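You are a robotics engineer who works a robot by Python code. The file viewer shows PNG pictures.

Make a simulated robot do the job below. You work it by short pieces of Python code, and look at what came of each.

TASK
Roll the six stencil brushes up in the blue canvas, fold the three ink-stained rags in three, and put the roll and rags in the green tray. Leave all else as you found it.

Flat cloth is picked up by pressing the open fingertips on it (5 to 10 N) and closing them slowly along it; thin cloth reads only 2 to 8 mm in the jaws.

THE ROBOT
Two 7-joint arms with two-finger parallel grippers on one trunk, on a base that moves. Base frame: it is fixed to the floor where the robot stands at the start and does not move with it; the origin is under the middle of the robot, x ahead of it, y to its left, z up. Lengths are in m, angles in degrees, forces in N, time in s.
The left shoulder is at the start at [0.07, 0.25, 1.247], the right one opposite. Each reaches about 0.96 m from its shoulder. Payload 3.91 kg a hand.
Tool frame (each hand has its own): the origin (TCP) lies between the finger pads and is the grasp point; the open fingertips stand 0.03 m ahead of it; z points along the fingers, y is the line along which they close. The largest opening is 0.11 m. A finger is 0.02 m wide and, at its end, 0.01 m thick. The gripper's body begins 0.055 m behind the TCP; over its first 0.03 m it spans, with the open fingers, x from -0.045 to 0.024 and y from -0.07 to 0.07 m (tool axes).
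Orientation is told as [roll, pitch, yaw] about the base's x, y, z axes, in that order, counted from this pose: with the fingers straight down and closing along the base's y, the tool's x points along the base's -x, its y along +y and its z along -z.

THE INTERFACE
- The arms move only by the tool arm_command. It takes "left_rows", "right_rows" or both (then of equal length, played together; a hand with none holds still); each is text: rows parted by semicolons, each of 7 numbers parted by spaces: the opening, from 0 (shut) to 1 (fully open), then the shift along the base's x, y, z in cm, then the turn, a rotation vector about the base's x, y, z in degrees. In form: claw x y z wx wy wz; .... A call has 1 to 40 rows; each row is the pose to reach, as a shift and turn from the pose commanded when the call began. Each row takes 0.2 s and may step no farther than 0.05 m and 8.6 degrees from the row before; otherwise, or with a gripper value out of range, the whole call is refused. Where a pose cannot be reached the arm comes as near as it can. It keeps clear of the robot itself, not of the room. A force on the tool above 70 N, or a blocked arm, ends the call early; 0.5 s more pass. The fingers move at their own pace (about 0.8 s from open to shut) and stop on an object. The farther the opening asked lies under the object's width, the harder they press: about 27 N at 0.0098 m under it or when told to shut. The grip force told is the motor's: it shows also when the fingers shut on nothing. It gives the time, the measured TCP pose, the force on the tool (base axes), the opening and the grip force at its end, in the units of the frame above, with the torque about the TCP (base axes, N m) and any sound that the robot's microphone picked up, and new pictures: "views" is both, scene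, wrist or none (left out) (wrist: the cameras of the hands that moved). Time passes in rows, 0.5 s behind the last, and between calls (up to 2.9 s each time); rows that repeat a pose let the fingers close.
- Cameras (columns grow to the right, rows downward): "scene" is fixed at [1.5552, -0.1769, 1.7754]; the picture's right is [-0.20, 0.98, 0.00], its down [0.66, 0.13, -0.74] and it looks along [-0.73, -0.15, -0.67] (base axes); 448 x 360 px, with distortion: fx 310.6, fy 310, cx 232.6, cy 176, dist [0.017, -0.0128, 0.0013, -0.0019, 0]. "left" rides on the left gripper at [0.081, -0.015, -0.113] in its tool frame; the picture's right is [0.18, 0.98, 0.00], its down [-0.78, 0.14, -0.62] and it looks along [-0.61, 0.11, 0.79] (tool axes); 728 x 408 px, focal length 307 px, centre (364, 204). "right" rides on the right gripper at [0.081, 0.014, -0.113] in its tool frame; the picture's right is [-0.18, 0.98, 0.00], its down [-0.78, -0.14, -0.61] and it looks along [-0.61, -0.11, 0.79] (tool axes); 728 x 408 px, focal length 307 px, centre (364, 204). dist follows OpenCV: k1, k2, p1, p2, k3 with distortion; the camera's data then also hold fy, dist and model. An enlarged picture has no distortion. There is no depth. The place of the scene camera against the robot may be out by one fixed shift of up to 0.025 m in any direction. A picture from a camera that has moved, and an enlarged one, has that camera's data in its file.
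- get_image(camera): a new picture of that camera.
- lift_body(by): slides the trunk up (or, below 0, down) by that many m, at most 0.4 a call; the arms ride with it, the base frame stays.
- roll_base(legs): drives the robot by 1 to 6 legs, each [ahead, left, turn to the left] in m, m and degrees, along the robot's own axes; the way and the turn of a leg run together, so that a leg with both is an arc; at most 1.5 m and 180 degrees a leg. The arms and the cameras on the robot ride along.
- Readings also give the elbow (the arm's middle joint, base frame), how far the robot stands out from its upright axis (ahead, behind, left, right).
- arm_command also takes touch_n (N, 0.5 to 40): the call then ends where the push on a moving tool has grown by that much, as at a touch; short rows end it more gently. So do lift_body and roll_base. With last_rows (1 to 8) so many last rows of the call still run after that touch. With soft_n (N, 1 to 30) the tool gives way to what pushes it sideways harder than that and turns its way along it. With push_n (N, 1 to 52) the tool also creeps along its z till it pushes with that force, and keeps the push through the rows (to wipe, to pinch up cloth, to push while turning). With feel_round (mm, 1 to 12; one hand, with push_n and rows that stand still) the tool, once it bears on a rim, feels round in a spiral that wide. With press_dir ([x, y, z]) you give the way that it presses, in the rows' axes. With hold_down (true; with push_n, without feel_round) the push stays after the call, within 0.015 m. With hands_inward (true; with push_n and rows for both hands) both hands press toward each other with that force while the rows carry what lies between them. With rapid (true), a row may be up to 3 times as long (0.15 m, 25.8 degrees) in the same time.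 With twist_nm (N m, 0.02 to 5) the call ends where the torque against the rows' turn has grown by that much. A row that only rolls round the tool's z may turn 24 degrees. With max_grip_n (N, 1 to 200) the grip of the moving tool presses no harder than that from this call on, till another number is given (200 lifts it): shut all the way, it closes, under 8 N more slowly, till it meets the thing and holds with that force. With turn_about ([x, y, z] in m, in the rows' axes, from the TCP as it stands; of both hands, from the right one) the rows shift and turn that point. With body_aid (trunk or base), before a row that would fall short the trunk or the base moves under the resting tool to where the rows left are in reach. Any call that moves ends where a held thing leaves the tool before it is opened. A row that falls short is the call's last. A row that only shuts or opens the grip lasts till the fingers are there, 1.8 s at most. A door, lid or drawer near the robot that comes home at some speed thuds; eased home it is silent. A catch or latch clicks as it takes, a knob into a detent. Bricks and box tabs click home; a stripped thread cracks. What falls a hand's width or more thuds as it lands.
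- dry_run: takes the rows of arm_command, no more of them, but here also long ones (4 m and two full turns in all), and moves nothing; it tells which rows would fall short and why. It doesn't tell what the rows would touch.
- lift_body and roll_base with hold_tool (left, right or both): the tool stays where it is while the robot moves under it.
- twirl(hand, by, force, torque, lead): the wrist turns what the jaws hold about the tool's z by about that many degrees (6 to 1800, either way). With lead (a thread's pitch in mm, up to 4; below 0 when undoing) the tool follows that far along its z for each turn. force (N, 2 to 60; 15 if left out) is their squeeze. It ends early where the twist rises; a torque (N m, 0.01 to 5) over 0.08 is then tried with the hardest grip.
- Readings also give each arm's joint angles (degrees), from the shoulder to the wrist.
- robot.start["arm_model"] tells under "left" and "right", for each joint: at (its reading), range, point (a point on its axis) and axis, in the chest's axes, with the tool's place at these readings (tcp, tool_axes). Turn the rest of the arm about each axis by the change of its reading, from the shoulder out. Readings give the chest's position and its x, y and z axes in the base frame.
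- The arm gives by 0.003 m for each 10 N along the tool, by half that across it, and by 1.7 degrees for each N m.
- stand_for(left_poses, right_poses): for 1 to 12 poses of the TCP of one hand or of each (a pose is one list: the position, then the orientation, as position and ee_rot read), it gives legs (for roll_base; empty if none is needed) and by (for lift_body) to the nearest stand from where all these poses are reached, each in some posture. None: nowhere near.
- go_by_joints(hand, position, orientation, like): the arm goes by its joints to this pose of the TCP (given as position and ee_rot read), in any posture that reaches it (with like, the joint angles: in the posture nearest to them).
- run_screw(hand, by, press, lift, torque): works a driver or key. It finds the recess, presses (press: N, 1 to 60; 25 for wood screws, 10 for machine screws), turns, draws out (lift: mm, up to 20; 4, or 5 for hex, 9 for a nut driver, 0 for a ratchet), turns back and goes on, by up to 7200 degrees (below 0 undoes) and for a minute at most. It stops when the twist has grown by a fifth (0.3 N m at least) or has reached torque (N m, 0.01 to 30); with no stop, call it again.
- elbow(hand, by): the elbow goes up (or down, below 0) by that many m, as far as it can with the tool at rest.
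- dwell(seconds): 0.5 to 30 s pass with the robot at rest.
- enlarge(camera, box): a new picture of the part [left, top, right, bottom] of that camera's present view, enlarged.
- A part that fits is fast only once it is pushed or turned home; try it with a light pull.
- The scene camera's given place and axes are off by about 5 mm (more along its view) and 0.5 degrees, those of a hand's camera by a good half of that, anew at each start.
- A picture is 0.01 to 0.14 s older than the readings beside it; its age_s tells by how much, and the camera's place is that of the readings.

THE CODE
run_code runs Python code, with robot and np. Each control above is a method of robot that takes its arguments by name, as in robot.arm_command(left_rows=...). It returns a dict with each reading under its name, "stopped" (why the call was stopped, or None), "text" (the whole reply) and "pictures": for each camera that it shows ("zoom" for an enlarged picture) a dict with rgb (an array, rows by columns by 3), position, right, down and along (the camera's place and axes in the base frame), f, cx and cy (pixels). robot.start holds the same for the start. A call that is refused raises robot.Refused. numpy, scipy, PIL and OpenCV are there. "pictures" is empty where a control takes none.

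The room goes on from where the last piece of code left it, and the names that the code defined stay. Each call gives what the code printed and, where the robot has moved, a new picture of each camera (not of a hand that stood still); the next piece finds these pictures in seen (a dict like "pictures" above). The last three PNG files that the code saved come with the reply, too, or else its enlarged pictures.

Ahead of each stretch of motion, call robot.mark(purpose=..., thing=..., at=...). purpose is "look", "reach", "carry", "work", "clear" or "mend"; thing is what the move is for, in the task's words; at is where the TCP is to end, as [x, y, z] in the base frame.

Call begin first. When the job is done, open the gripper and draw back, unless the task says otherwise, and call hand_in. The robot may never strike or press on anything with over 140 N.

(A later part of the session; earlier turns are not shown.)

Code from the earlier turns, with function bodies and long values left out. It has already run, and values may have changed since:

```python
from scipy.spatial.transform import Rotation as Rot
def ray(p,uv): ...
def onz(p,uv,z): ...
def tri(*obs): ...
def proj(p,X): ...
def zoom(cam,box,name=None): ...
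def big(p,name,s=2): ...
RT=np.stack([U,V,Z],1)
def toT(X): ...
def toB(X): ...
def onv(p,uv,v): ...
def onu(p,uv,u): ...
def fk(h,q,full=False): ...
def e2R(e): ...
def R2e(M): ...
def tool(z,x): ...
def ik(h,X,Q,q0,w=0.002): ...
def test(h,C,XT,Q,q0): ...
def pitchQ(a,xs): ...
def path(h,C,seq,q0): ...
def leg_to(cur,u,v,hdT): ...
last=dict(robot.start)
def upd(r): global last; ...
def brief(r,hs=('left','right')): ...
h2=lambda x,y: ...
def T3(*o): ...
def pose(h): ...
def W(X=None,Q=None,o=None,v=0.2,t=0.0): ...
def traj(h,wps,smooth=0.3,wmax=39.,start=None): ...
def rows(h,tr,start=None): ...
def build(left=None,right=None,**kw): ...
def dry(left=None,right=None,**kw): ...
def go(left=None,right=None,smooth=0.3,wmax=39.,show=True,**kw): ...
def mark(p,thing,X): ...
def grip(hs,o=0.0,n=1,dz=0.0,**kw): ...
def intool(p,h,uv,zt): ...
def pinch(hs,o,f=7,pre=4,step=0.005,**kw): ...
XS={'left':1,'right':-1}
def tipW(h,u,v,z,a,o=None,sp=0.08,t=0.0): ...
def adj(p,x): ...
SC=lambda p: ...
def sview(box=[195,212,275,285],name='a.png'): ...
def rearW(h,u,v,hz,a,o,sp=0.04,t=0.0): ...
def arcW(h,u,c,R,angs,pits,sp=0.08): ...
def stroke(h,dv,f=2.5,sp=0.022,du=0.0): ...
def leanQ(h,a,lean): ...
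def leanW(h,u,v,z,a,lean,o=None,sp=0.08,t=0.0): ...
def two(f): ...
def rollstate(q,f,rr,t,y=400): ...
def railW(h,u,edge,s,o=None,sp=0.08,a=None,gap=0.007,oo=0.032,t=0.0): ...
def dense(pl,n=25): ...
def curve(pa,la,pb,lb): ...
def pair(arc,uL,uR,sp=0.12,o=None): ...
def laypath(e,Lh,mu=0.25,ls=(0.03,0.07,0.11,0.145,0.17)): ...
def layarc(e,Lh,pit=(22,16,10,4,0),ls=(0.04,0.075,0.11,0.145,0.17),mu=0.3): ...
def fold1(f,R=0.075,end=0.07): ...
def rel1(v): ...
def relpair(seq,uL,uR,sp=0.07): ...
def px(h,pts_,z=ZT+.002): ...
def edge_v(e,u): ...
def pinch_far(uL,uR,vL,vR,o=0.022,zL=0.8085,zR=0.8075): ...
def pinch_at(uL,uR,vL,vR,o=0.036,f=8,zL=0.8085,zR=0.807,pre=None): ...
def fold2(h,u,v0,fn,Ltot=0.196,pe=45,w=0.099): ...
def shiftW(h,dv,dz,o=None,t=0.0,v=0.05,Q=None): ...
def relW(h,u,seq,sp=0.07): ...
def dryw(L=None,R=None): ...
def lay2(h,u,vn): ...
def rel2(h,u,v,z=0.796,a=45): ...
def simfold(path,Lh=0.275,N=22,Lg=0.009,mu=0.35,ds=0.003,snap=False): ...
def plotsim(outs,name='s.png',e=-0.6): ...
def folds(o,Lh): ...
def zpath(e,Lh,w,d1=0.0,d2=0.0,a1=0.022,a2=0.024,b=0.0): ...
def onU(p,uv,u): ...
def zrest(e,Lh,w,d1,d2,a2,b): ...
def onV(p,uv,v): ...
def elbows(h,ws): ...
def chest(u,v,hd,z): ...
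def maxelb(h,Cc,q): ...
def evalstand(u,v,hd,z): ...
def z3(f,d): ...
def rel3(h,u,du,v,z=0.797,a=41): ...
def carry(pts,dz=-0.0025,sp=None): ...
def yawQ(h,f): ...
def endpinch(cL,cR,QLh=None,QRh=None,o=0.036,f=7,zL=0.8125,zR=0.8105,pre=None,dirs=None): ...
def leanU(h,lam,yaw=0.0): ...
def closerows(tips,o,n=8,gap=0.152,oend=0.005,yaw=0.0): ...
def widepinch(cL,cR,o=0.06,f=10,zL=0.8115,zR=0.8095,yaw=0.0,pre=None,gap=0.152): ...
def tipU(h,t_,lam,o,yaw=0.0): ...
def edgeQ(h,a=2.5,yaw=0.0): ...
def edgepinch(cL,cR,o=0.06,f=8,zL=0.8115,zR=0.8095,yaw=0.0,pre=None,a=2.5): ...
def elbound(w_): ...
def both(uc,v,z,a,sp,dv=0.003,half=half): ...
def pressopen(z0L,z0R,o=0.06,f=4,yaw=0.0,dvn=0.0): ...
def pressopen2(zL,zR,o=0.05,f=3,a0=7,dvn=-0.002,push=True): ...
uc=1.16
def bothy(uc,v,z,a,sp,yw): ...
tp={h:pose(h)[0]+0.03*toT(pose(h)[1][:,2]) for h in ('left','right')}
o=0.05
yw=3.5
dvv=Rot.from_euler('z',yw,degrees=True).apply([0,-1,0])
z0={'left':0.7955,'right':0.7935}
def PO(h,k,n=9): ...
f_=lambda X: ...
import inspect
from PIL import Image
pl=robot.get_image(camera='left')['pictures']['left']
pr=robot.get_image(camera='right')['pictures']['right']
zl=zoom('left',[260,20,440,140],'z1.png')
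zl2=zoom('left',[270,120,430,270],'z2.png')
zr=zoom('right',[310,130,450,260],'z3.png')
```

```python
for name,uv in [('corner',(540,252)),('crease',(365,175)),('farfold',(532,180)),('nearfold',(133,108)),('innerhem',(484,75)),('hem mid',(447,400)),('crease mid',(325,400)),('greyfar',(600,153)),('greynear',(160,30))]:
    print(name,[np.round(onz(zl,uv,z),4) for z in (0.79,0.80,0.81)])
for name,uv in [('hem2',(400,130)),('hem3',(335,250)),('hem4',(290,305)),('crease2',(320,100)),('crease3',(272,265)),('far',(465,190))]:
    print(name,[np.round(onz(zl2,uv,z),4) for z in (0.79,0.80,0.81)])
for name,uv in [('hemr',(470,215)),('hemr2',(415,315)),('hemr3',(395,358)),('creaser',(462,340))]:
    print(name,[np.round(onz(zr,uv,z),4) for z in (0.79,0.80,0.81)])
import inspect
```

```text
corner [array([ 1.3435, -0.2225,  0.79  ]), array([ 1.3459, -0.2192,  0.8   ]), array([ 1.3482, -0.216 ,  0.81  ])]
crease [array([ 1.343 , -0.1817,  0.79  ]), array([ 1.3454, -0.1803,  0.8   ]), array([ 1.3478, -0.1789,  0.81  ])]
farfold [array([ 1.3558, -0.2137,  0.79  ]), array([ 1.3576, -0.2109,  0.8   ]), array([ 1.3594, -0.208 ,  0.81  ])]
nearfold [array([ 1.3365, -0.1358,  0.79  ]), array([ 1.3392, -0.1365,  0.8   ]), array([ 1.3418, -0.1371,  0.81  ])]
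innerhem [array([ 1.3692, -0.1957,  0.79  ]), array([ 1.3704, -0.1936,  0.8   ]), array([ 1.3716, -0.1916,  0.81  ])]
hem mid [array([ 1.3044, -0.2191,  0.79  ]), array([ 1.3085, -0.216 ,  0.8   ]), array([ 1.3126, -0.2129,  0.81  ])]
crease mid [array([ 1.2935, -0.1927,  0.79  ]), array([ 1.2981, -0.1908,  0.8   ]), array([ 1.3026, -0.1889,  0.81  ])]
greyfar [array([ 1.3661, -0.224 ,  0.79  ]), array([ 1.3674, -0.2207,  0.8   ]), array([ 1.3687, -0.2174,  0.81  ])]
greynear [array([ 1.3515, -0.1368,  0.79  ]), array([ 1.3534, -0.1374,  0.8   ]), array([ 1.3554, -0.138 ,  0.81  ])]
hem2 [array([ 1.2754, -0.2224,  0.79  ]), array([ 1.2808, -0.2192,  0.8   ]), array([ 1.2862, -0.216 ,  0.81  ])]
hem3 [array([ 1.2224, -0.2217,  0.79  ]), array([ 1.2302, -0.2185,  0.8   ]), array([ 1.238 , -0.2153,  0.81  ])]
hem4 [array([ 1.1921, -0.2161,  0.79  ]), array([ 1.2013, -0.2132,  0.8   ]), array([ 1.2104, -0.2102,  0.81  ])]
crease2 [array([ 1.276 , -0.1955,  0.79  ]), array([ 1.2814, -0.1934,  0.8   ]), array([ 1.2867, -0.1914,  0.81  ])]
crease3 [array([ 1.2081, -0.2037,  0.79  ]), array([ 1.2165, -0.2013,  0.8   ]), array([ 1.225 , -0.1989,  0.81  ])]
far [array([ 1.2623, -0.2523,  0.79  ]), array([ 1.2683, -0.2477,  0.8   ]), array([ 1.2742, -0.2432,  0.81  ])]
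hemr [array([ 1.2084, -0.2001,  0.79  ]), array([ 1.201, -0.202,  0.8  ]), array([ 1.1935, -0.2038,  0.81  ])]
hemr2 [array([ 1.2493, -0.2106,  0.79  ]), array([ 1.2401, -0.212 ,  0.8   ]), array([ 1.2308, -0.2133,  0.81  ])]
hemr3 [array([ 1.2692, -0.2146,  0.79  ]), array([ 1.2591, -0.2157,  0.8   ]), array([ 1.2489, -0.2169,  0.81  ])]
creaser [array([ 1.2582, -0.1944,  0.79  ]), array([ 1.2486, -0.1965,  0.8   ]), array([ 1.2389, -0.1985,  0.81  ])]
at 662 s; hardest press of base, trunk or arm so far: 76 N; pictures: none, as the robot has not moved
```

```python
def oT(p,uv,z): return np.round(toT(onz(p,uv,z)),4)
for name,uv in [('corner',(540,252)),('crease',(365,175)),('farfold',(532,180)),('nearfold',(133,108)),('innerhem',(484,75)),('hem mid',(447,400)),('crease mid',(325,400)),('greyfar',(600,153)),('greynear',(160,30)),('nearfold2',(140,400)),('far2',(525,400))]:
    print(name,[oT(zl,uv,z) for z in (0.79,0.80,0.81)])
for name,uv in [('hem2',(400,130)),('hem3',(335,250)),('hem4',(290,305)),('crease2',(320,100)),('crease3',(272,265)),('far',(462,194)),('near',(183,100))]:
    print(name,[oT(zl2,uv,z) for z in (0.79,0.80,0.81)])
for name,uv in [('hemr',(470,215)),('hemr2',(415,315)),('hemr3',(395,358)),('creaser',(462,340)),('farmark',(288,351))]:
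    print(name,[oT(zr,uv,z) for z in (0.79,0.80,0.81)])
print(T3((zl2,(462,194)),(zr,(288,351))))
print(T3((zl2,(335,353)),(zr,(335,95))))
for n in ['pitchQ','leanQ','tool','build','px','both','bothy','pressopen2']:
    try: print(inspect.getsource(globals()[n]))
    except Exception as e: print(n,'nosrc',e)
print(XS, pose('left'),pose('right'))
print({k:v for k,v in last.items() if k not in('pictures','text')})
```

```text
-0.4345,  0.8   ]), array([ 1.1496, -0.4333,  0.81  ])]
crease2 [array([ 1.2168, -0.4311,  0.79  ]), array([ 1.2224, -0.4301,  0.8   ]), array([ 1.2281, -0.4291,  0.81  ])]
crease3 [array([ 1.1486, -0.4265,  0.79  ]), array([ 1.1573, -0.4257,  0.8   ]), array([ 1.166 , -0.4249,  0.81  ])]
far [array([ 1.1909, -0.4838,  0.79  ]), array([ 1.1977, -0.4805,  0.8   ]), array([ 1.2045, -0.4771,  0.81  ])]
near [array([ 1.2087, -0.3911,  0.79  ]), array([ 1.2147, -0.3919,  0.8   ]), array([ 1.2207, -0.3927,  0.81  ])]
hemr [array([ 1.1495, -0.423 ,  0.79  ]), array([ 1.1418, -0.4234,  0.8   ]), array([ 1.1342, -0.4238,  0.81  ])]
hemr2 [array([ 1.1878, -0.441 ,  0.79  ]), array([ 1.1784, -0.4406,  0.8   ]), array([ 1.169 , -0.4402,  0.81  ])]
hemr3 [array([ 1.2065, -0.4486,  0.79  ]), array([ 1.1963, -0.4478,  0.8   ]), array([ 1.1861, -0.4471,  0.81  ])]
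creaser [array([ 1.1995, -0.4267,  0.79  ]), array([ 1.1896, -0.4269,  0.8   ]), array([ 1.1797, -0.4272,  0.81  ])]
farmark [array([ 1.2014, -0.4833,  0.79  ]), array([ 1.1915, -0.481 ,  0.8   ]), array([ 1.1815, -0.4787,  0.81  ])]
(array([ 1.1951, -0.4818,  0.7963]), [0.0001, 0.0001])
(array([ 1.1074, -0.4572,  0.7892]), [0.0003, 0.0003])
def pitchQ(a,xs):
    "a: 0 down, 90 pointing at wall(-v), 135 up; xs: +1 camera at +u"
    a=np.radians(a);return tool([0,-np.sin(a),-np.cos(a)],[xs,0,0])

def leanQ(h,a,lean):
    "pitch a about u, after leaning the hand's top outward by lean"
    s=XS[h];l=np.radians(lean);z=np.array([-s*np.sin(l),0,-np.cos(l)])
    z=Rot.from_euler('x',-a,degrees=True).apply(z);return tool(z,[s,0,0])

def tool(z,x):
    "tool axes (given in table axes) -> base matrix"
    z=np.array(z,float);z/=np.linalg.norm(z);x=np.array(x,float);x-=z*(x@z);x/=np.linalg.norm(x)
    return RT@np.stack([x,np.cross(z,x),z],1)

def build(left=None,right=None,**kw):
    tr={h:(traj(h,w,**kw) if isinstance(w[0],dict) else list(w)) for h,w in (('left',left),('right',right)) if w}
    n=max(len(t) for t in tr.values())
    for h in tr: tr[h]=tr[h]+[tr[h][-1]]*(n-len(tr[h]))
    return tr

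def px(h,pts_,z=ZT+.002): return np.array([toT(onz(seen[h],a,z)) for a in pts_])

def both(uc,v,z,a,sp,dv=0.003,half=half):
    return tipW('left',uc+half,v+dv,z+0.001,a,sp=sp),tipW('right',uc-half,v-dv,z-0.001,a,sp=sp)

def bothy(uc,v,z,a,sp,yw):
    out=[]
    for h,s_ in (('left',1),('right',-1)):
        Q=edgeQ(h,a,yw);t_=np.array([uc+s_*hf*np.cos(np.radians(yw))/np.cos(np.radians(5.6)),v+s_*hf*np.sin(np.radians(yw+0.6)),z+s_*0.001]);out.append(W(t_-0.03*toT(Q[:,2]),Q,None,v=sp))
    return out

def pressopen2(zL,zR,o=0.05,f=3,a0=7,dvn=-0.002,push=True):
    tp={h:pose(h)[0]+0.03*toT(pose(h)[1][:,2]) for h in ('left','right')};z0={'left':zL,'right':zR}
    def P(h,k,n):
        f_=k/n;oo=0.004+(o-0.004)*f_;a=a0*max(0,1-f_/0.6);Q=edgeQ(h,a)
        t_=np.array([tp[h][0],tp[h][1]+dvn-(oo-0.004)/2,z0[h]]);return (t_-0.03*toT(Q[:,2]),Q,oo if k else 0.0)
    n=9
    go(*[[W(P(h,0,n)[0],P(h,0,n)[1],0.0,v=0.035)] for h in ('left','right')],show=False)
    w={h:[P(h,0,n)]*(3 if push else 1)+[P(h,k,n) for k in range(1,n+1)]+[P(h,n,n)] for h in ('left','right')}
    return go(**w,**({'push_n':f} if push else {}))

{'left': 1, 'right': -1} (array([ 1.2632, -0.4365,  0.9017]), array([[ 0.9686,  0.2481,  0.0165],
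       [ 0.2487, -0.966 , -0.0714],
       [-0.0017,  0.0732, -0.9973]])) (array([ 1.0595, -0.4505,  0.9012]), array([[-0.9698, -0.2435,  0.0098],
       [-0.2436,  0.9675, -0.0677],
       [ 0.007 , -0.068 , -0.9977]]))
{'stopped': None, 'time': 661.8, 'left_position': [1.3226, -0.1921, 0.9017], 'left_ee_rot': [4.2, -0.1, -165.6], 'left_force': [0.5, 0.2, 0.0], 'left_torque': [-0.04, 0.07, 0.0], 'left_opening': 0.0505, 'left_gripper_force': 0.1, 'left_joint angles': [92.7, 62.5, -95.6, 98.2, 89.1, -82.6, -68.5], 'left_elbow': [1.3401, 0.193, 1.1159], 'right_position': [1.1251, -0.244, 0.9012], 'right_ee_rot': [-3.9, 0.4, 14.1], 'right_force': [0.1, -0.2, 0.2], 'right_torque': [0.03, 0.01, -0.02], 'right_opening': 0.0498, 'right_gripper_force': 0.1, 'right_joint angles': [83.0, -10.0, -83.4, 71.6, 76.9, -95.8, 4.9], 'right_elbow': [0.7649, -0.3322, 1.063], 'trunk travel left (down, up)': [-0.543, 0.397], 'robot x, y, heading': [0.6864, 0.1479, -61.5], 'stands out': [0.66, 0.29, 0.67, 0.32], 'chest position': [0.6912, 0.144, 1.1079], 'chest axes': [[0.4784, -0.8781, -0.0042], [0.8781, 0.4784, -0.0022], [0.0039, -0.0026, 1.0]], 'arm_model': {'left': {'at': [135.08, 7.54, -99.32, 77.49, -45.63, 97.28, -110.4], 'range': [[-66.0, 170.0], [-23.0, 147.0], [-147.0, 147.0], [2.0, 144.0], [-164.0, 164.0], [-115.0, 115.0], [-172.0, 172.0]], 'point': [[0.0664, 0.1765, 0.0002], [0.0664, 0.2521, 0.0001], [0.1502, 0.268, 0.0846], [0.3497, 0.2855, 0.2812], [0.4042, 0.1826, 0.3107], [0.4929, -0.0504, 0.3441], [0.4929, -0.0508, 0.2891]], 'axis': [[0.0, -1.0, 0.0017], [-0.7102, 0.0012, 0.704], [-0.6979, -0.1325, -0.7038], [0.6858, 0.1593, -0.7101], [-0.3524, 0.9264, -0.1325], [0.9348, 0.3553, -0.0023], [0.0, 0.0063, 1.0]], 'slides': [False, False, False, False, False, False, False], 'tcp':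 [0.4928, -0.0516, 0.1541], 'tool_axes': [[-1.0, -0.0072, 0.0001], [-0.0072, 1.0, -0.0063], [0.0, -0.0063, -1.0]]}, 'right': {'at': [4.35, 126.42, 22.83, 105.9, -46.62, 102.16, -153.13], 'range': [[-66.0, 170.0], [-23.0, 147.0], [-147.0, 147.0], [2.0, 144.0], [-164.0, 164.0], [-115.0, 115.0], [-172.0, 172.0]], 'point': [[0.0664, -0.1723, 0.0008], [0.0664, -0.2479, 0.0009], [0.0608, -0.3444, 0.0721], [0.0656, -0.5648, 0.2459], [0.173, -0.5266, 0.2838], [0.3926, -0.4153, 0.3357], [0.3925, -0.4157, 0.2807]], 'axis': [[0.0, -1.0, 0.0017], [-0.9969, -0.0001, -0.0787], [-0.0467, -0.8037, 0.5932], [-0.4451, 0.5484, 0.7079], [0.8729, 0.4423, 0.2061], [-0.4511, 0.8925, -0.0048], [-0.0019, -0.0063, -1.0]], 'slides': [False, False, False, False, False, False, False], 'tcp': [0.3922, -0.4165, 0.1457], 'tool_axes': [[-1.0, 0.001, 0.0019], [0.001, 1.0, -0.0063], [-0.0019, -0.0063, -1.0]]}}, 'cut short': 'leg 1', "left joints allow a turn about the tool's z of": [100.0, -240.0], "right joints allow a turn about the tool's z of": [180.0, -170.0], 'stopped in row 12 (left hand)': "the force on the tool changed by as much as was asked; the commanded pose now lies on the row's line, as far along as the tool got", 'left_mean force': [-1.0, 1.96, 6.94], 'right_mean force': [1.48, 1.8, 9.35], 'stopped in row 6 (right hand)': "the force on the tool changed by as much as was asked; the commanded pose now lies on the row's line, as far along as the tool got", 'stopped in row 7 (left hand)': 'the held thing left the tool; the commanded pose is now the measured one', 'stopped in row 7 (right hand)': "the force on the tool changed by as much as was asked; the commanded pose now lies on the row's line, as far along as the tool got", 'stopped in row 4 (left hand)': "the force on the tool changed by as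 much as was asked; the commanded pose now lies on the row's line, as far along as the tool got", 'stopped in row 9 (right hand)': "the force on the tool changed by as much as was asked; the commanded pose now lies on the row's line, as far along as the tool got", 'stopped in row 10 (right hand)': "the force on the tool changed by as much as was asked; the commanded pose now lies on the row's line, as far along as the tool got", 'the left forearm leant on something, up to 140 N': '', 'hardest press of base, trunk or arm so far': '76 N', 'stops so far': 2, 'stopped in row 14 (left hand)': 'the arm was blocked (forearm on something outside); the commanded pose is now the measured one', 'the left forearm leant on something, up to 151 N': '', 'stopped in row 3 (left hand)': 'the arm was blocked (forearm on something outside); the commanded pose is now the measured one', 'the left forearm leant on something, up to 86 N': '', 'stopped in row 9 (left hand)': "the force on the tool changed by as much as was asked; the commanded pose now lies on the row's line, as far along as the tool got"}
at 662 s; hardest press of base, trunk or arm so far: 76 N; pictures: none, as the robot has not moved
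```

```python
for name,uv in [('corner',(540,252)),('crease',(365,175)),('farfold',(532,180)),('nearfold',(133,108)),('innerhem',(484,75)),('hem mid',(447,400)),('crease mid',(325,400)),('greyfar',(600,153)),('greynear',(160,30)),('nearfold2',(140,400)),('far2',(525,400))]:
    print(name,[oT(zl,uv,z).tolist() for z in (0.795,0.805,0.815)])
for name,uv in [('hem2',(400,130)),('hem3',(335,250)),('hem4',(290,305))]:
    print(name,[oT(zl2,uv,z).tolist() for z in (0.795,0.805)])
z4=zoom('left',[335,55,415,115],'z4.png')
z5=zoom('right',[280,40,440,160],'z5.png')
```

```text
corner [[1.2795, -0.4689, 0.795], [1.2824, -0.4662, 0.805], [1.2853, -0.4634, 0.815]]
crease [[1.2865, -0.4297, 0.795], [1.2891, -0.4288, 0.805], [1.2917, -0.4278, 0.815]]
farfold [[1.2929, -0.4628, 0.795], [1.2952, -0.4603, 0.805], [1.2975, -0.4578, 0.815]]
nearfold [[1.2886, -0.3844, 0.795], [1.2911, -0.3856, 0.805], [1.2936, -0.3867, 0.815]]
innerhem [[1.3091, -0.4479, 0.795], [1.3106, -0.4461, 0.805], [1.3122, -0.4443, 0.815]]
hem mid [[1.2426, -0.4585, 0.795], [1.2472, -0.4562, 0.805], [1.2518, -0.4539, 0.815]]
crease mid [[1.2369, -0.4311, 0.795], [1.2417, -0.4301, 0.805], [1.2466, -0.4291, 0.815]]
greyfar [[1.3008, -0.4746, 0.795], [1.3028, -0.4716, 0.805], [1.3047, -0.4686, 0.815]]
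greynear [[1.3028, -0.3881, 0.795], [1.3046, -0.3891, 0.805], [1.3065, -0.39, 0.815]]
nearfold2 [[1.2285, -0.3906, 0.795], [1.2337, -0.3915, 0.805], [1.239, -0.3923, 0.815]]
far2 [[1.2462, -0.4762, 0.795], [1.2507, -0.4731, 0.805], [1.2551, -0.47, 0.815]]
hem2 [[1.2141, -0.4564, 0.795], [1.22, -0.4542, 0.805]]
hem3 [[1.1634, -0.446, 0.795], [1.1716, -0.4443, 0.805]]
hem4 [[1.1353, -0.4351, 0.795], [1.1448, -0.4339, 0.805]]
at 662 s; hardest press of base, trunk or arm so far: 76 N; pictures: z4.png, z5.png
```

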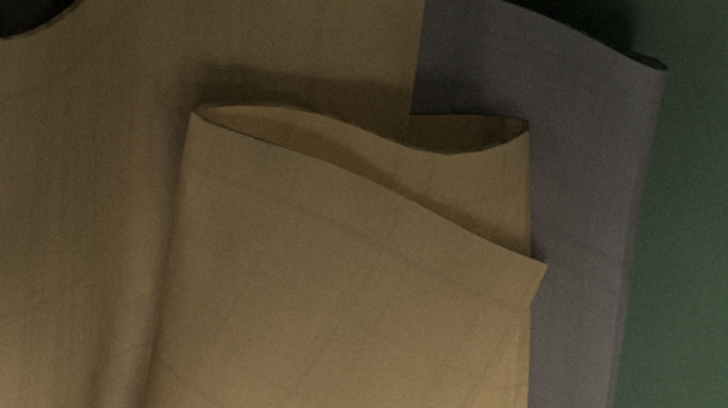

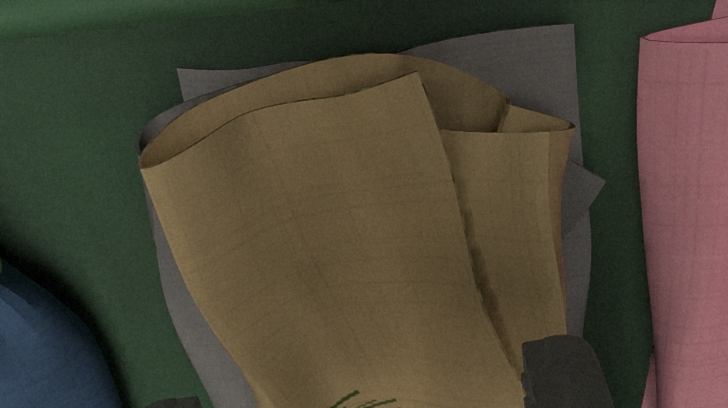

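```python
wl=W([1.272,-0.447,0.853],edgeQ('left',0,0),0.026,v=0.07,t=0.9)
wr=W([1.085,-0.45,0.925],leanQ('right',2,24),0.08,v=0.07,t=0.9)
print(elbound(wl))
mark('mend','yellow rag (turned-back corner)',[1.272,-0.447,0.853])
zl_old=zl; z4_old=z4
go([wl],[wr])
zA=zoom('left',[290,40,450,190],'z1.png')
pr=robot.get_image(camera='right')['pictures']['right']
def proj(p,XT):
    d=toB(np.array(XT))-np.array(p['position']);return np.array([p['cx']+p['f']*(d@p['right'])/(d@p['along']),p['cy']+p['f']*(d@p['down'])/(d@p['along'])])
c=proj(pr,[1.275,-0.447,0.805]);print(c)
zB=zoom('right',[int(c[0]-60),int(c[1]-40),int(c[0]+60),int(c[1]+40)],'z2.png')
```

```text
(array([ 1.348, -0.087,  1.087]), np.float64(1.86), array([ 1.256, -0.176,  1.295]))
t 663.5 stopped: None []
  left [ 1.272  -0.4467  0.8528] rot [0.0, 0.0, -169.2] F [0.3 0.  0. ] open 0.0274 grip 0.1 q [ 90.  59. -99.  92.  89. -81. -74.]
  right [ 1.0847 -0.4505  0.9251] rot [-2.0, -24.4, 11.5] F [-0.1 -0.1  0.1] open 0.0806 grip 0.0 q [ 79.  -3. -78.  83.  70. -77.  10.]
[388.5538 182.1257]
at 664 s; hardest press of base, trunk or arm so far: 76 N; pictures: scene, right, left, z1.png, z2.png
```

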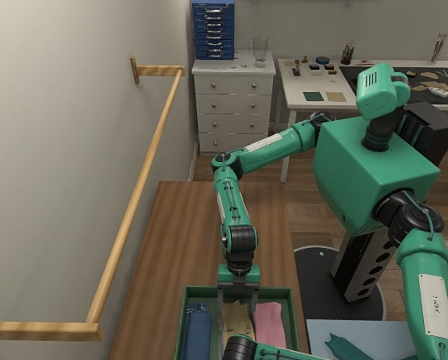

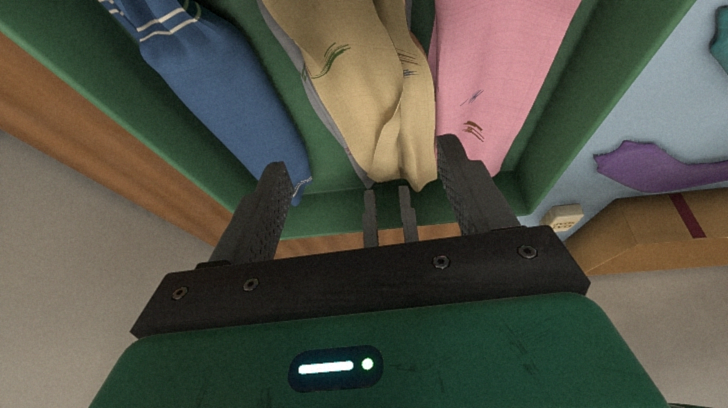

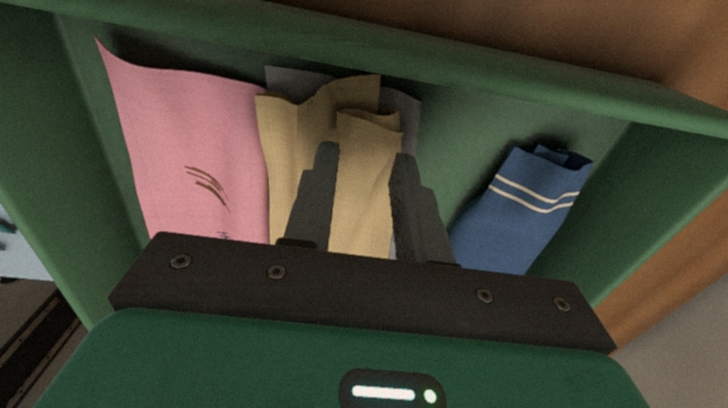

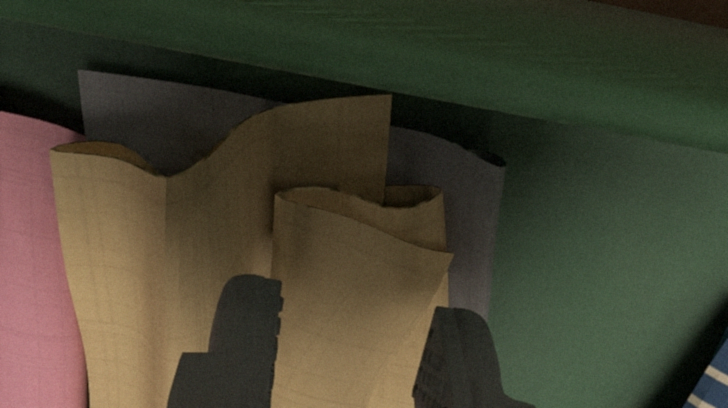

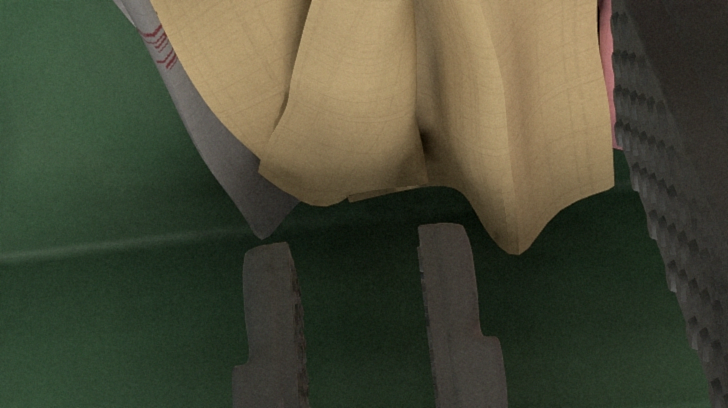

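```python
print('corner',T3((zA,(453,254)),(zB,(259,172))),T3((zA,(453,254)),(zl_old,(540,252))))
print('crease',T3((zA,(275,195)),(zB,(425,185))),T3((zA,(275,195)),(zl_old,(365,175))))
print('farfold',T3((zA,(441,190)),(zl_old,(532,180))))
print('innerhem',T3((zA,(391,95)),(zB,(349,202))),T3((zA,(391,95)),(zl_old,(484,75))))
print('nearfold',T3((zA,(51,151)),(zB,(613,187))),T3((zA,(51,151)),(zl_old,(133,108))))
print('hump',T3((zA,(165,177)),(zB,(518,254))))
print('greyfar',T3((zA,(505,166)),(zB,(263,238))),T3((zA,(505,166)),(zl_old,(600,153))))
X,Q=pose('left')
for s in (1,-1):
  for du in (0.008,-0.008):
    P=X+np.array([du,s*0.0137,-0.03]);print(s,du,P.round(4),proj(zA,P).round(0),proj(zB,P).round(0))
zC=zoom('right',[340,20,450,200],'z3.png')
```

```text
corner (array([ 1.2773, -0.4709,  0.7907]), [0.0009, 0.0009]) (array([ 1.2797, -0.4687,  0.7959]), [0.0001, 0.0001])
crease (array([ 1.2856, -0.4311,  0.7951]), [0.0022, 0.0022]) (array([ 1.2884, -0.429 ,  0.8022]), [0.0, 0.0])
farfold (array([ 1.293 , -0.4627,  0.7955]), [0.0001, 0.0001])
innerhem (array([ 1.3066, -0.4513,  0.7841]), [0.0016, 0.0016]) (array([ 1.308 , -0.4491,  0.789 ]), [0.0002, 0.0002])
nearfold (array([ 1.2889, -0.3872,  0.8007]), [0.0026, 0.0026]) (array([ 1.2911, -0.3859,  0.8061]), [0.0003, 0.0003])
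hump (array([ 1.2926, -0.4111,  0.8132]), [0.0024, 0.0024])
greyfar (array([ 1.3002, -0.4746,  0.7956]), [0.0001, 0.0001]) (array([ 1.3019, -0.473 ,  0.8006]), [0.0002, 0.0002])
1 0.008 [ 1.28   -0.433   0.8228] [283. 282.] [437. 275.]
1 -0.008 [ 1.264  -0.433   0.8228] [272. 354.] [433. 241.]
-1 0.008 [ 1.28   -0.4604  0.8228] [425. 305.] [317. 289.]
-1 -0.008 [ 1.264  -0.4604  0.8228] [406. 374.] [308. 255.]
at 664 s; hardest press of base, trunk or arm so far: 76 N; pictures: z3.png
```

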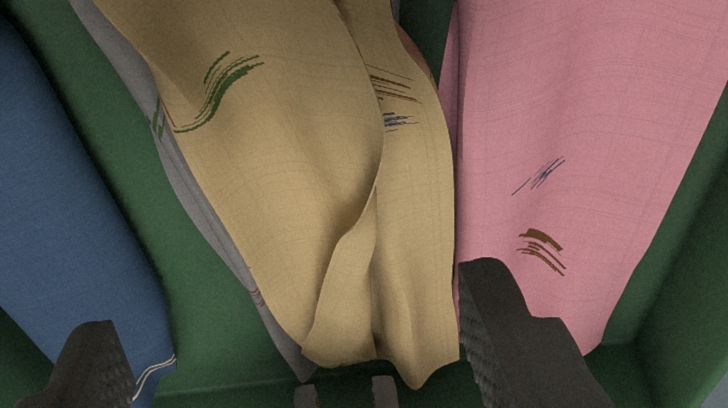

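```python
yw=-10;Qe=edgeQ('left',0,yw);dvv=Rot.from_euler('z',yw,degrees=True).apply([0,1,0]);o=0.0262
c0=np.array([1.270,-0.4447])
mark('mend','yellow rag (turned-back corner)',[1.270,-0.436,0.82])
go([W([*c0,0.836],Qe,0.026,v=0.05,t=0.45),W([*c0,0.8215],v=0.035)],show=False,max_grip_n=200)
X=pose('left')[0];print(X,last['left_force'])
n=7
w=[(X,Qe,0.026)]*4+[(X+dvv*(0.009)*k/n,Qe,0.026+(0.005-0.026)*k/n if k<n else 0.0) for k in range(1,n+1)];w+=[w[-1]]*2
r=go(left=w,push_n=5)
zA=zoom('left',[290,70,450,190],'z1.png')
zB=zoom('right',[335,130,455,210],'z2.png')
```

```text
[ 1.2701 -0.4452  0.8218] [0.2, 0.4, 0.7]
t 668.2 stopped: None []
  left [ 1.2711 -0.436   0.8175] rot [0.4, 0.2, -179.1] F [ 0.2 -1.6  4.1] open 0.0019 grip 20.1 q [ 86.  60. -99.  93.  87. -77. -84.]
    left off by 0.0043
at 668 s; hardest press of base, trunk or arm so far: 76 N; pictures: scene, left, z1.png, z2.png
```

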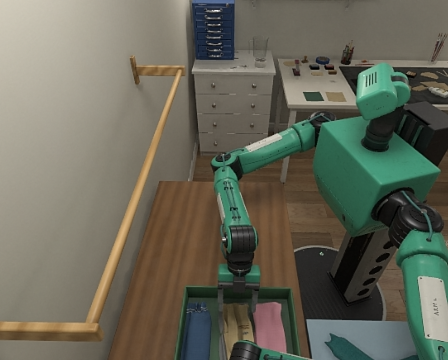

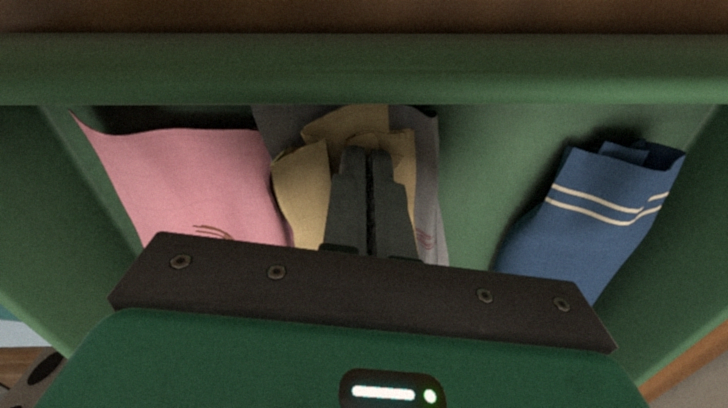

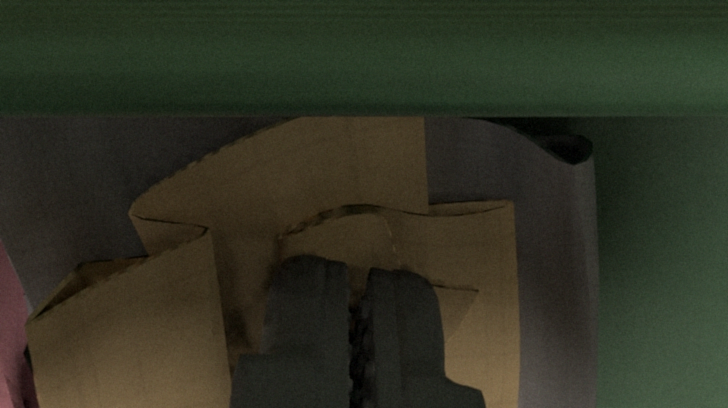

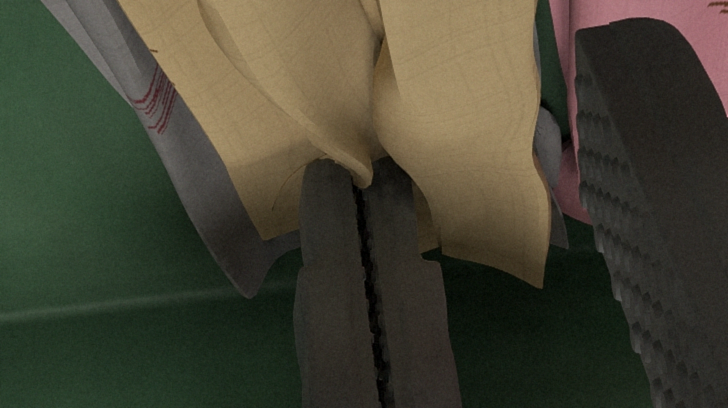

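```python
def tipY(u,v,z,a,yaw,o=None,sp=0.05,t=0.0):
    Q=edgeQ('left',a,yaw);return W(np.array([u,v,z])-0.03*toT(Q[:,2]),Q,o,v=sp,t=t)
ws=[tipY(1.271,-0.437,0.803,6,-8,t=0.5),tipY(1.272,-0.436,0.817,20,-4,t=0.5),tipY(1.273,-0.428,0.817,35,0,t=0.5)]
print([elbound(w_) for w_ in ws])
mark('mend','yellow rag (turned-back corner)',ws[-1]['X'])
if max(elbound(w_)[1] for w_ in ws)<1.913:
    r=go(left=ws)
    zA=zoom('left',[270,70,470,220],'z1.png')
    zB=zoom('right',[325,110,465,220],'z2.png')
```

```text
[(array([ 1.354, -0.056,  1.07 ]), np.float64(1.864), array([ 1.264, -0.163,  1.294])), (array([ 1.361, -0.002,  1.064]), np.float64(1.883), array([ 1.27 , -0.131,  1.314])), (array([1.361, 0.051, 1.066]), np.float64(1.889), array([ 1.28 , -0.11 ,  1.314]))]
t 670.6 stopped: None []
  left [ 1.2732 -0.4106  0.8405] rot [34.7, 0.0, -169.4] F [ 0.6  0.2 -0.1] open 0.0019 grip 20.2 q [ 79.  78. -95. 113.  67. -44. -65.]
at 671 s; hardest press of base, trunk or arm so far: 76 N; pictures: scene, left, z1.png, z2.png
```

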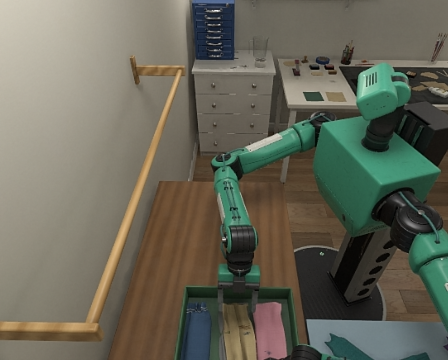

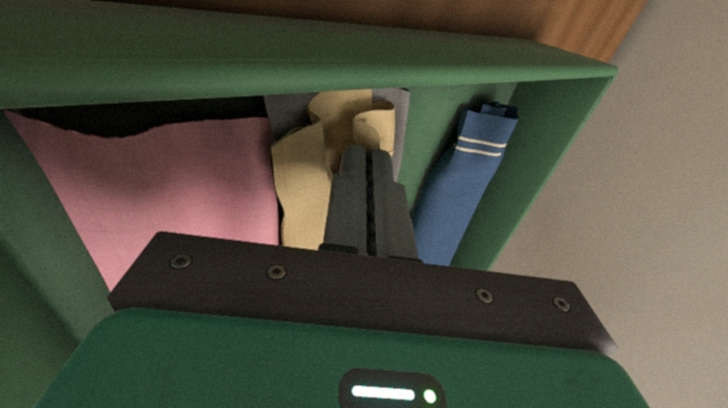

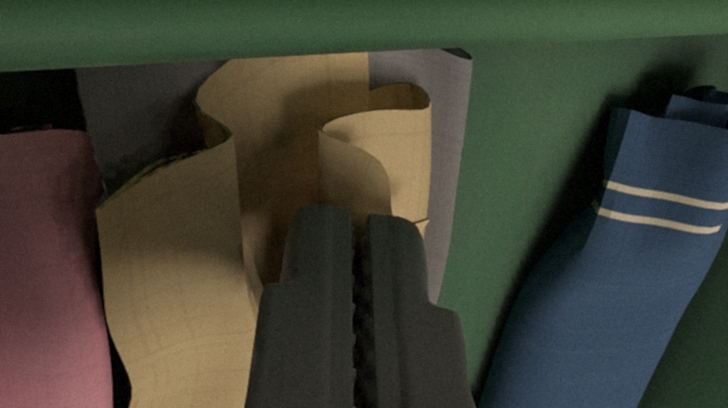

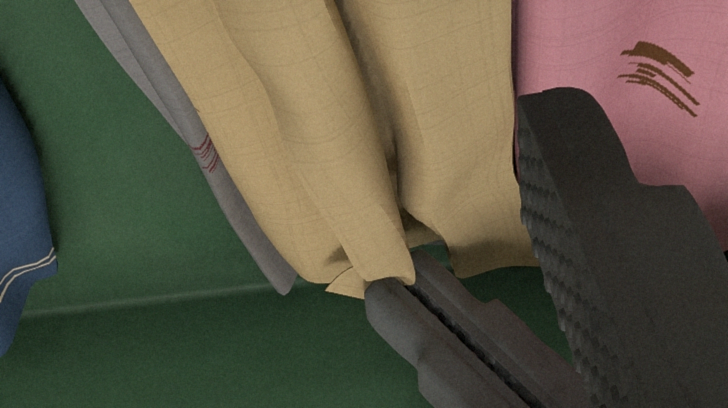

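```python
ws=[tipY(1.274,-0.416,0.820,35,2,t=0.4),tipY(1.275,-0.409,0.810,35,3,t=0.45)]
print([elbound(w_) for w_ in ws])
mark('mend','yellow rag (turned-back corner)',ws[-1]['X'])
if max(elbound(w_)[1] for w_ in ws)<1.913:
    r=go(left=ws)
    zA=zoom('left',[270,70,470,220],'z1.png')
    zB=zoom('right',[325,110,465,220],'z2.png')
```

```text
[(array([1.361, 0.062, 1.07 ]), np.float64(1.893), array([ 1.279, -0.103,  1.32 ])), (array([1.36 , 0.067, 1.07 ]), np.float64(1.891), array([ 1.282, -0.104,  1.314]))]
t 672.1 stopped: None []
  left [ 1.2737 -0.3919  0.8339] rot [34.9, 0.1, -166.0] F [ 0.5 -0.3  0.3] open 0.0019 grip 19.9 q [ 78.  80. -95. 115.  62. -44. -59.]
at 672 s; hardest press of base, trunk or arm so far: 76 N; pictures: scene, left, z1.png, z2.png
```

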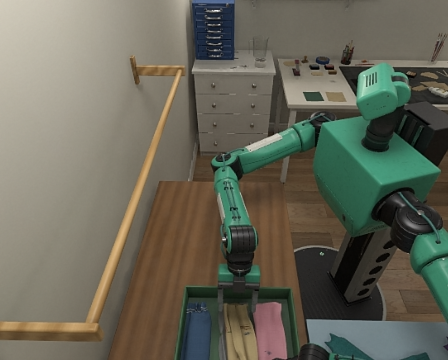

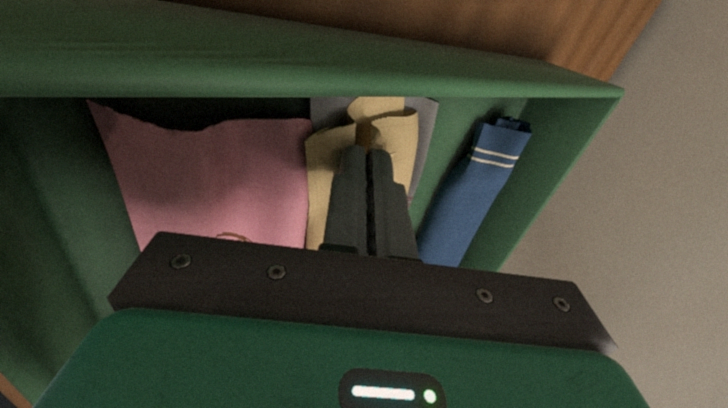

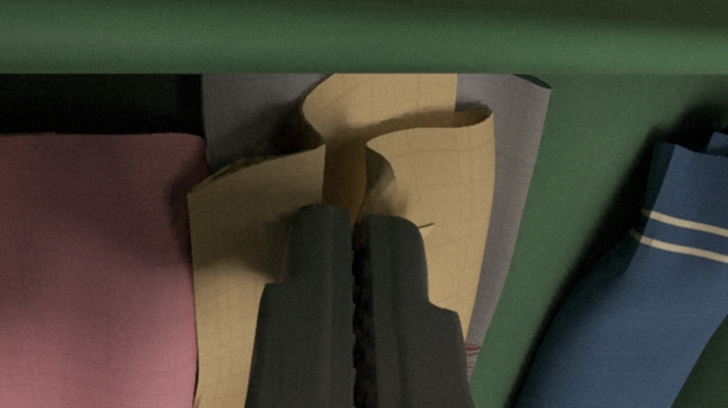

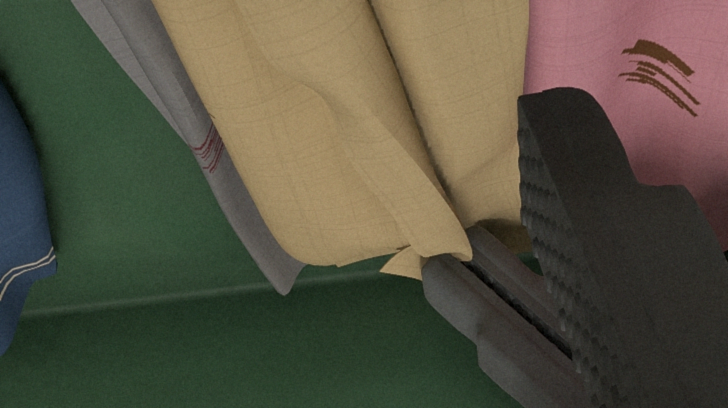

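```python
ws=[tipY(1.275,-0.409-0.0035,0.810+0.0025,35,3,o=0.010,t=0.45),tipY(1.2755,-0.409-0.0125,0.810+0.0085,35,3,o=0.032,t=0.55)]
print([elbound(w_) for w_ in ws])
r=go(left=ws)
zA=zoom('left',[270,70,470,220],'z1.png')
zB=zoom('right',[325,110,465,220],'z2.png')
```

```text
[(array([1.361, 0.064, 1.069]), np.float64(1.891), array([ 1.281, -0.104,  1.315])), (array([1.361, 0.057, 1.067]), np.float64(1.891), array([ 1.279, -0.107,  1.317]))]
t 674.2 stopped: None []
  left [ 1.2753 -0.4046  0.8437] rot [35.1, 0.2, -166.6] F [0.5 0.1 0.1] open 0.0327 grip 0.0 q [ 79.  79. -94. 114.  64. -45. -60.]
at 674 s; hardest press of base, trunk or arm so far: 76 N; pictures: scene, left, z1.png, z2.png
```

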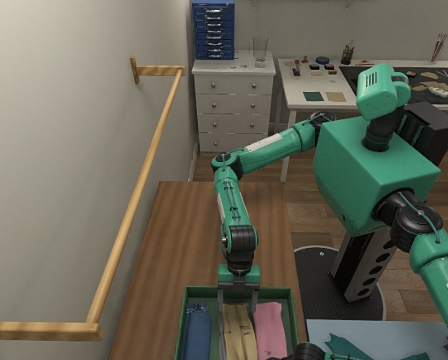

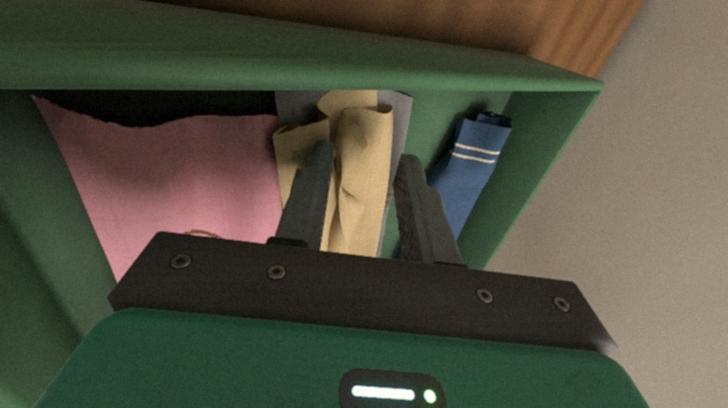

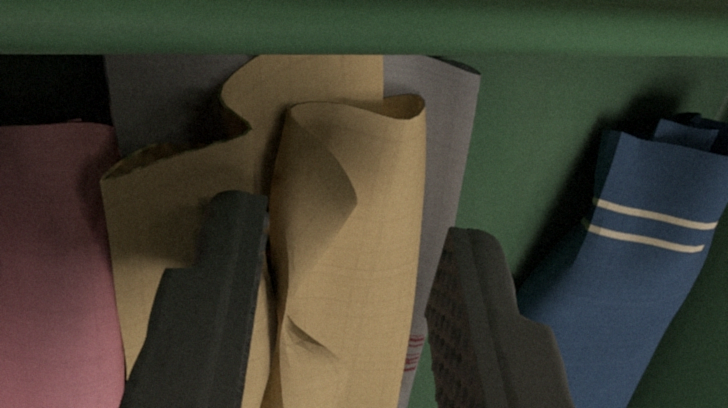

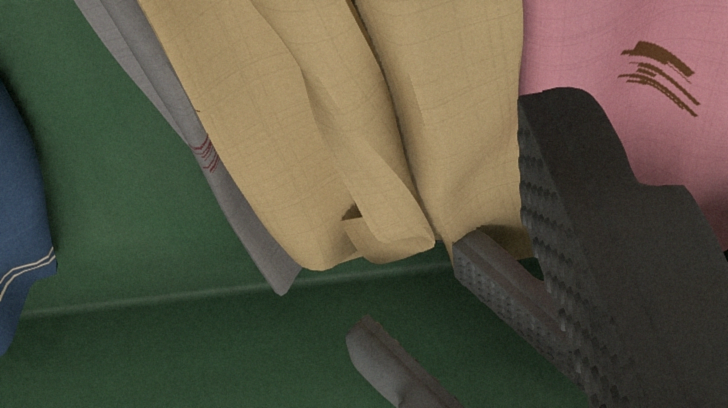

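```python
zA=zoom('left',[310,90,410,200],'z1.png')
zB=zoom('right',[365,125,435,180],'z2.png')
zC=zoom('left',[310,170,410,260],'z3.png')
```

```text
at 674 s; hardest press of base, trunk or arm so far: 76 N; pictures: z1.png, z2.png, z3.png
```

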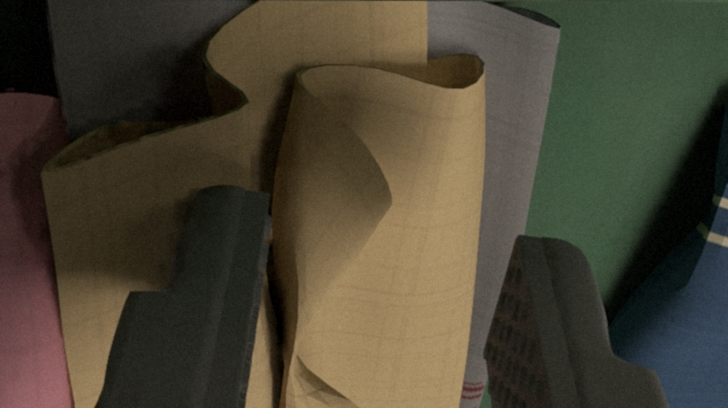

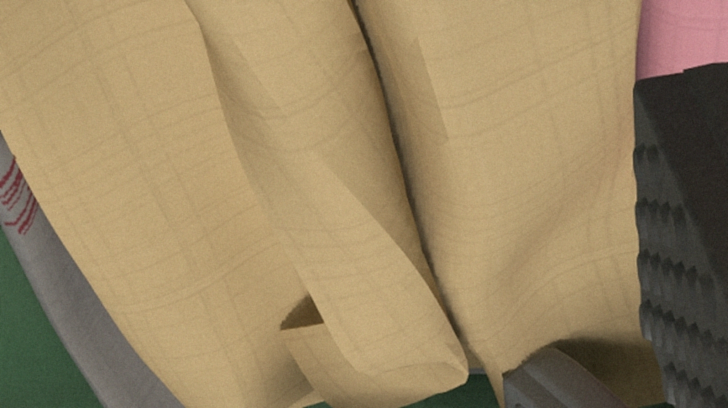

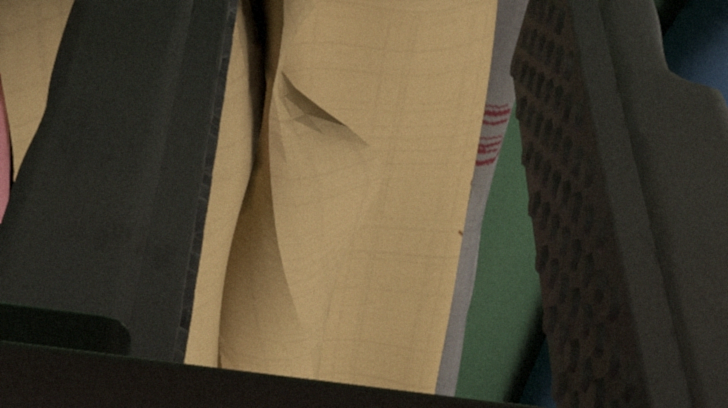

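```python
zf=zB['f']/307;off=np.array([3.3,2.5])*zf;print(zf)
def TT(a,b,za=None): 
    X,e=T3((za or zA,a),(zB,np.array(b)+off));return X.round(4),e
print('corner',TT((392,205),(280,328)))
print('crease end',TT((300,72),(466,378)))
print('near tip inner(-u corner)', (pose('left')[0]+pose('left')[1].T[2]@RT*0.03).round(4))
for a in [(305,310),(298,355),(330,280)]:
    print('high',a,TT(a,(360,368)))
for b in [(240,160),(265,210),(310,295),(215,70)]:
    print('down',b,TT((368,145),b,zC))
for b in [(315,155),(350,190),(400,255)]:
    print('ridge',b,TT((275,200),b,zC),TT((300,325),b,zC))
def epi(pa,uv,pb,zs=(0.79,0.80,0.81,0.82)):
    return [(oT(pa,uv,z)[:2].tolist(),(proj(pb,oT(pa,uv,z))-off).round(0).tolist()) for z in zs]
for nm,p_,uv in [('corner',zA,(392,205)),('h1',zA,(305,310)),('h2',zC,(283,72)),('h3',zC,(368,145)),('h4',zC,(380,200)),('h5',zC,(340,300)),('far',zC,(461,233)),('farend',zA,(483,65))]:
    print(nm,epi(p_,uv,zB))
```

```text
7.417589576547231
corner (array([ 1.2703, -0.4425,  0.7946]), [0.0015, 0.0015])
crease end (array([ 1.2941, -0.4157,  0.7951]), [0.004, 0.004])
near tip inner(-u corner) [ 1.2761 -0.4219  0.8192]
high (305, 310) (array([ 1.2602, -0.4262,  0.8064]), [0.0042, 0.0042])
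high (298, 355) (array([ 1.254 , -0.4253,  0.8097]), [0.0053, 0.0053])
high (330, 280) (array([ 1.2645, -0.4281,  0.8052]), [0.0019, 0.0019])
down (240, 160) (array([ 1.2253, -0.4457,  0.7963]), [0.003, 0.003])
down (265, 210) (array([ 1.23  , -0.4423,  0.8013]), [0.002, 0.002])
down (310, 295) (array([ 1.2382, -0.4361,  0.81  ]), [0.0004, 0.0004])
down (215, 70) (array([ 1.2177, -0.45  ,  0.7881]), [0.0058, 0.0058])
ridge (315, 155) (array([ 1.2204, -0.4322,  0.7984]), [0.0006, 0.0006]) (array([ 1.2046, -0.4323,  0.8106]), [0.0005, 0.0005])
ridge (350, 190) (array([ 1.2244, -0.4284,  0.8024]), [0.0002, 0.0002]) (array([ 1.2089, -0.4287,  0.8139]), [0.0001, 0.0001])
ridge (400, 255) (array([ 1.2315, -0.4226,  0.8094]), [0.0001, 0.0001]) (array([ 1.2164, -0.4232,  0.8199]), [0.0, 0.0])
corner [([1.2674, -0.4485], [232.0, 305.0]), ([1.2736, -0.4395], [297.0, 372.0]), ([1.2797, -0.4306], [362.0, 439.0]), ([1.2859, -0.4216], [427.0, 506.0])]
h1 [([1.2481, -0.4341], [314.0, 222.0]), ([1.2556, -0.4262], [376.0, 298.0]), ([1.2632, -0.4183], [438.0, 374.0]), ([1.2707, -0.4104], [499.0, 449.0])]
h2 [([1.238, -0.4346], [306.0, 182.0]), ([1.2463, -0.4267], [369.0, 263.0]), ([1.2546, -0.4187], [433.0, 344.0]), ([1.2629, -0.4108], [496.0, 424.0])]
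h3 [([1.2189, -0.4555], [147.0, 120.0]), ([1.2285, -0.4461], [226.0, 209.0]), ([1.2382, -0.4366], [304.0, 298.0]), ([1.2479, -0.4271], [381.0, 384.0])]
h4 [([1.2051, -0.4617], [87.0, 63.0]), ([1.2158, -0.4518], [175.0, 160.0]), ([1.2264, -0.4418], [260.0, 255.0]), ([1.2371, -0.4319], [344.0, 348.0])]
h5 [([1.1822, -0.4585], [84.0, -58.0]), ([1.1945, -0.4488], [177.0, 56.0]), ([1.2068, -0.4392], [266.0, 167.0]), ([1.2191, -0.4295], [353.0, 273.0])]
far [([1.1902, -0.4851], [-107.0, 15.0]), ([1.2019, -0.4735], [-1.0, 119.0]), ([1.2137, -0.4619], [103.0, 221.0]), ([1.2254, -0.4502], [204.0, 319.0])]
farend [([1.2926, -0.4611], [173.0, 397.0]), ([1.2969, -0.4513], [238.0, 454.0]), ([1.3012, -0.4414], [304.0, 511.0]), ([1.3056, -0.4315], [371.0, 569.0])]
at 674 s; hardest press of base, trunk or arm so far: 76 N; pictures: none, as the robot has not moved
```

```python
def online(pa,uv,poly):
    poly=np.array(poly,float);best=None
    for z in np.arange(0.785,0.825,0.0005):
        P=oT(pa,uv,z);q=proj(zB,P)-off
        d=min(np.linalg.norm(q-(a+(b-a)*np.clip((q-a)@(b-a)/((b-a)@(b-a)),0,1))) for a,b in zip(poly[:-1],poly[1:]))
        if best is None or d<best[0]:best=(round(d,1),P.tolist())
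    return best
hump=[(350,0),(385,100),(415,230),(455,335),(500,405)]
for uv in [(255,60),(260,150),(238,220),(220,330)]: print('hump',uv,online(zC,uv,hump))
hem=[(185,0),(215,70),(240,160),(275,235),(310,295),(335,340),(358,368)]
for uv in [(283,72),(320,108),(368,145),(375,200),(345,290)]: print('hem',uv,online(zC,uv,hem))
for uv in [(305,310),(335,275),(365,238)]: print('hemA',uv,online(zA,uv,[(280,328),(325,322),(340,350),(358,368)]))
def farW(u,v,z,a,o,yaw=0,sp=0.04,t=0.0):
    "pose that puts the inner tip edge of the wall-side finger at (u,v,z)"
    Q=edgeQ('left',a,yaw);y=toT(Q[:,1]);y=y if y[1]>0 else -y
    return W(np.array([u,v,z])-0.03*toT(Q[:,2])+y*o/2,Q,o,v=sp,t=t)
ws=[farW(1.262,-0.447,0.826,15,0.045),farW(1.254,-0.452,0.812,-15,0.054),farW(1.253,-0.452,0.8005,-15,0.054),farW(1.253,-0.39,0.811,-15,0.054)]
print([elbound(w_) for w_ in ws])
print(toT(np.array([0,0,1.0])),toT(edgeQ('left',0,0)[:,1]))
```

```text
hump (255, 60) (np.float64(0.1), [1.2562, -0.4151, 0.8085])
hump (260, 150) (np.float64(0.4), [1.2426, -0.4172, 0.8105])
hump (238, 220) (np.float64(0.8), [1.2241, -0.4209, 0.804])
hump (220, 330) (np.float64(0.6), [1.1966, -0.4248, 0.8])
hem (283, 72) (np.float64(37.0), [1.2339, -0.4386, 0.785])
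hem (320, 108) (np.float64(0.5), [1.2289, -0.4438, 0.7895])
hem (368, 145) (np.float64(0.3), [1.2406, -0.4342, 0.8125])
hem (375, 200) (np.float64(0.0), [1.2336, -0.4344, 0.8165])
hem (345, 290) (np.float64(0.5), [1.2045, -0.443, 0.8065])
hemA (305, 310) (np.float64(54.6), [1.2545, -0.4274, 0.7985])
hemA (335, 275) (np.float64(15.2), [1.2606, -0.4322, 0.7985])
hemA (365, 238) (np.float64(0.3), [1.2657, -0.4385, 0.7965])
[(array([ 1.361, -0.013,  1.068]), np.float64(1.885), array([ 1.265, -0.134,  1.319])), (array([ 1.334, -0.128,  1.104]), np.float64(1.839), array([ 1.246, -0.204,  1.276])), (array([ 1.333, -0.13 ,  1.097]), np.float64(1.833), array([ 1.247, -0.208,  1.269])), (array([ 1.353, -0.071,  1.101]), np.float64(1.865), array([ 1.258, -0.167,  1.301]))]
[0. 0. 1.] [ 0. -1.  0.]
at 674 s; hardest press of base, trunk or arm so far: 76 N; pictures: none, as the robot has not moved
```

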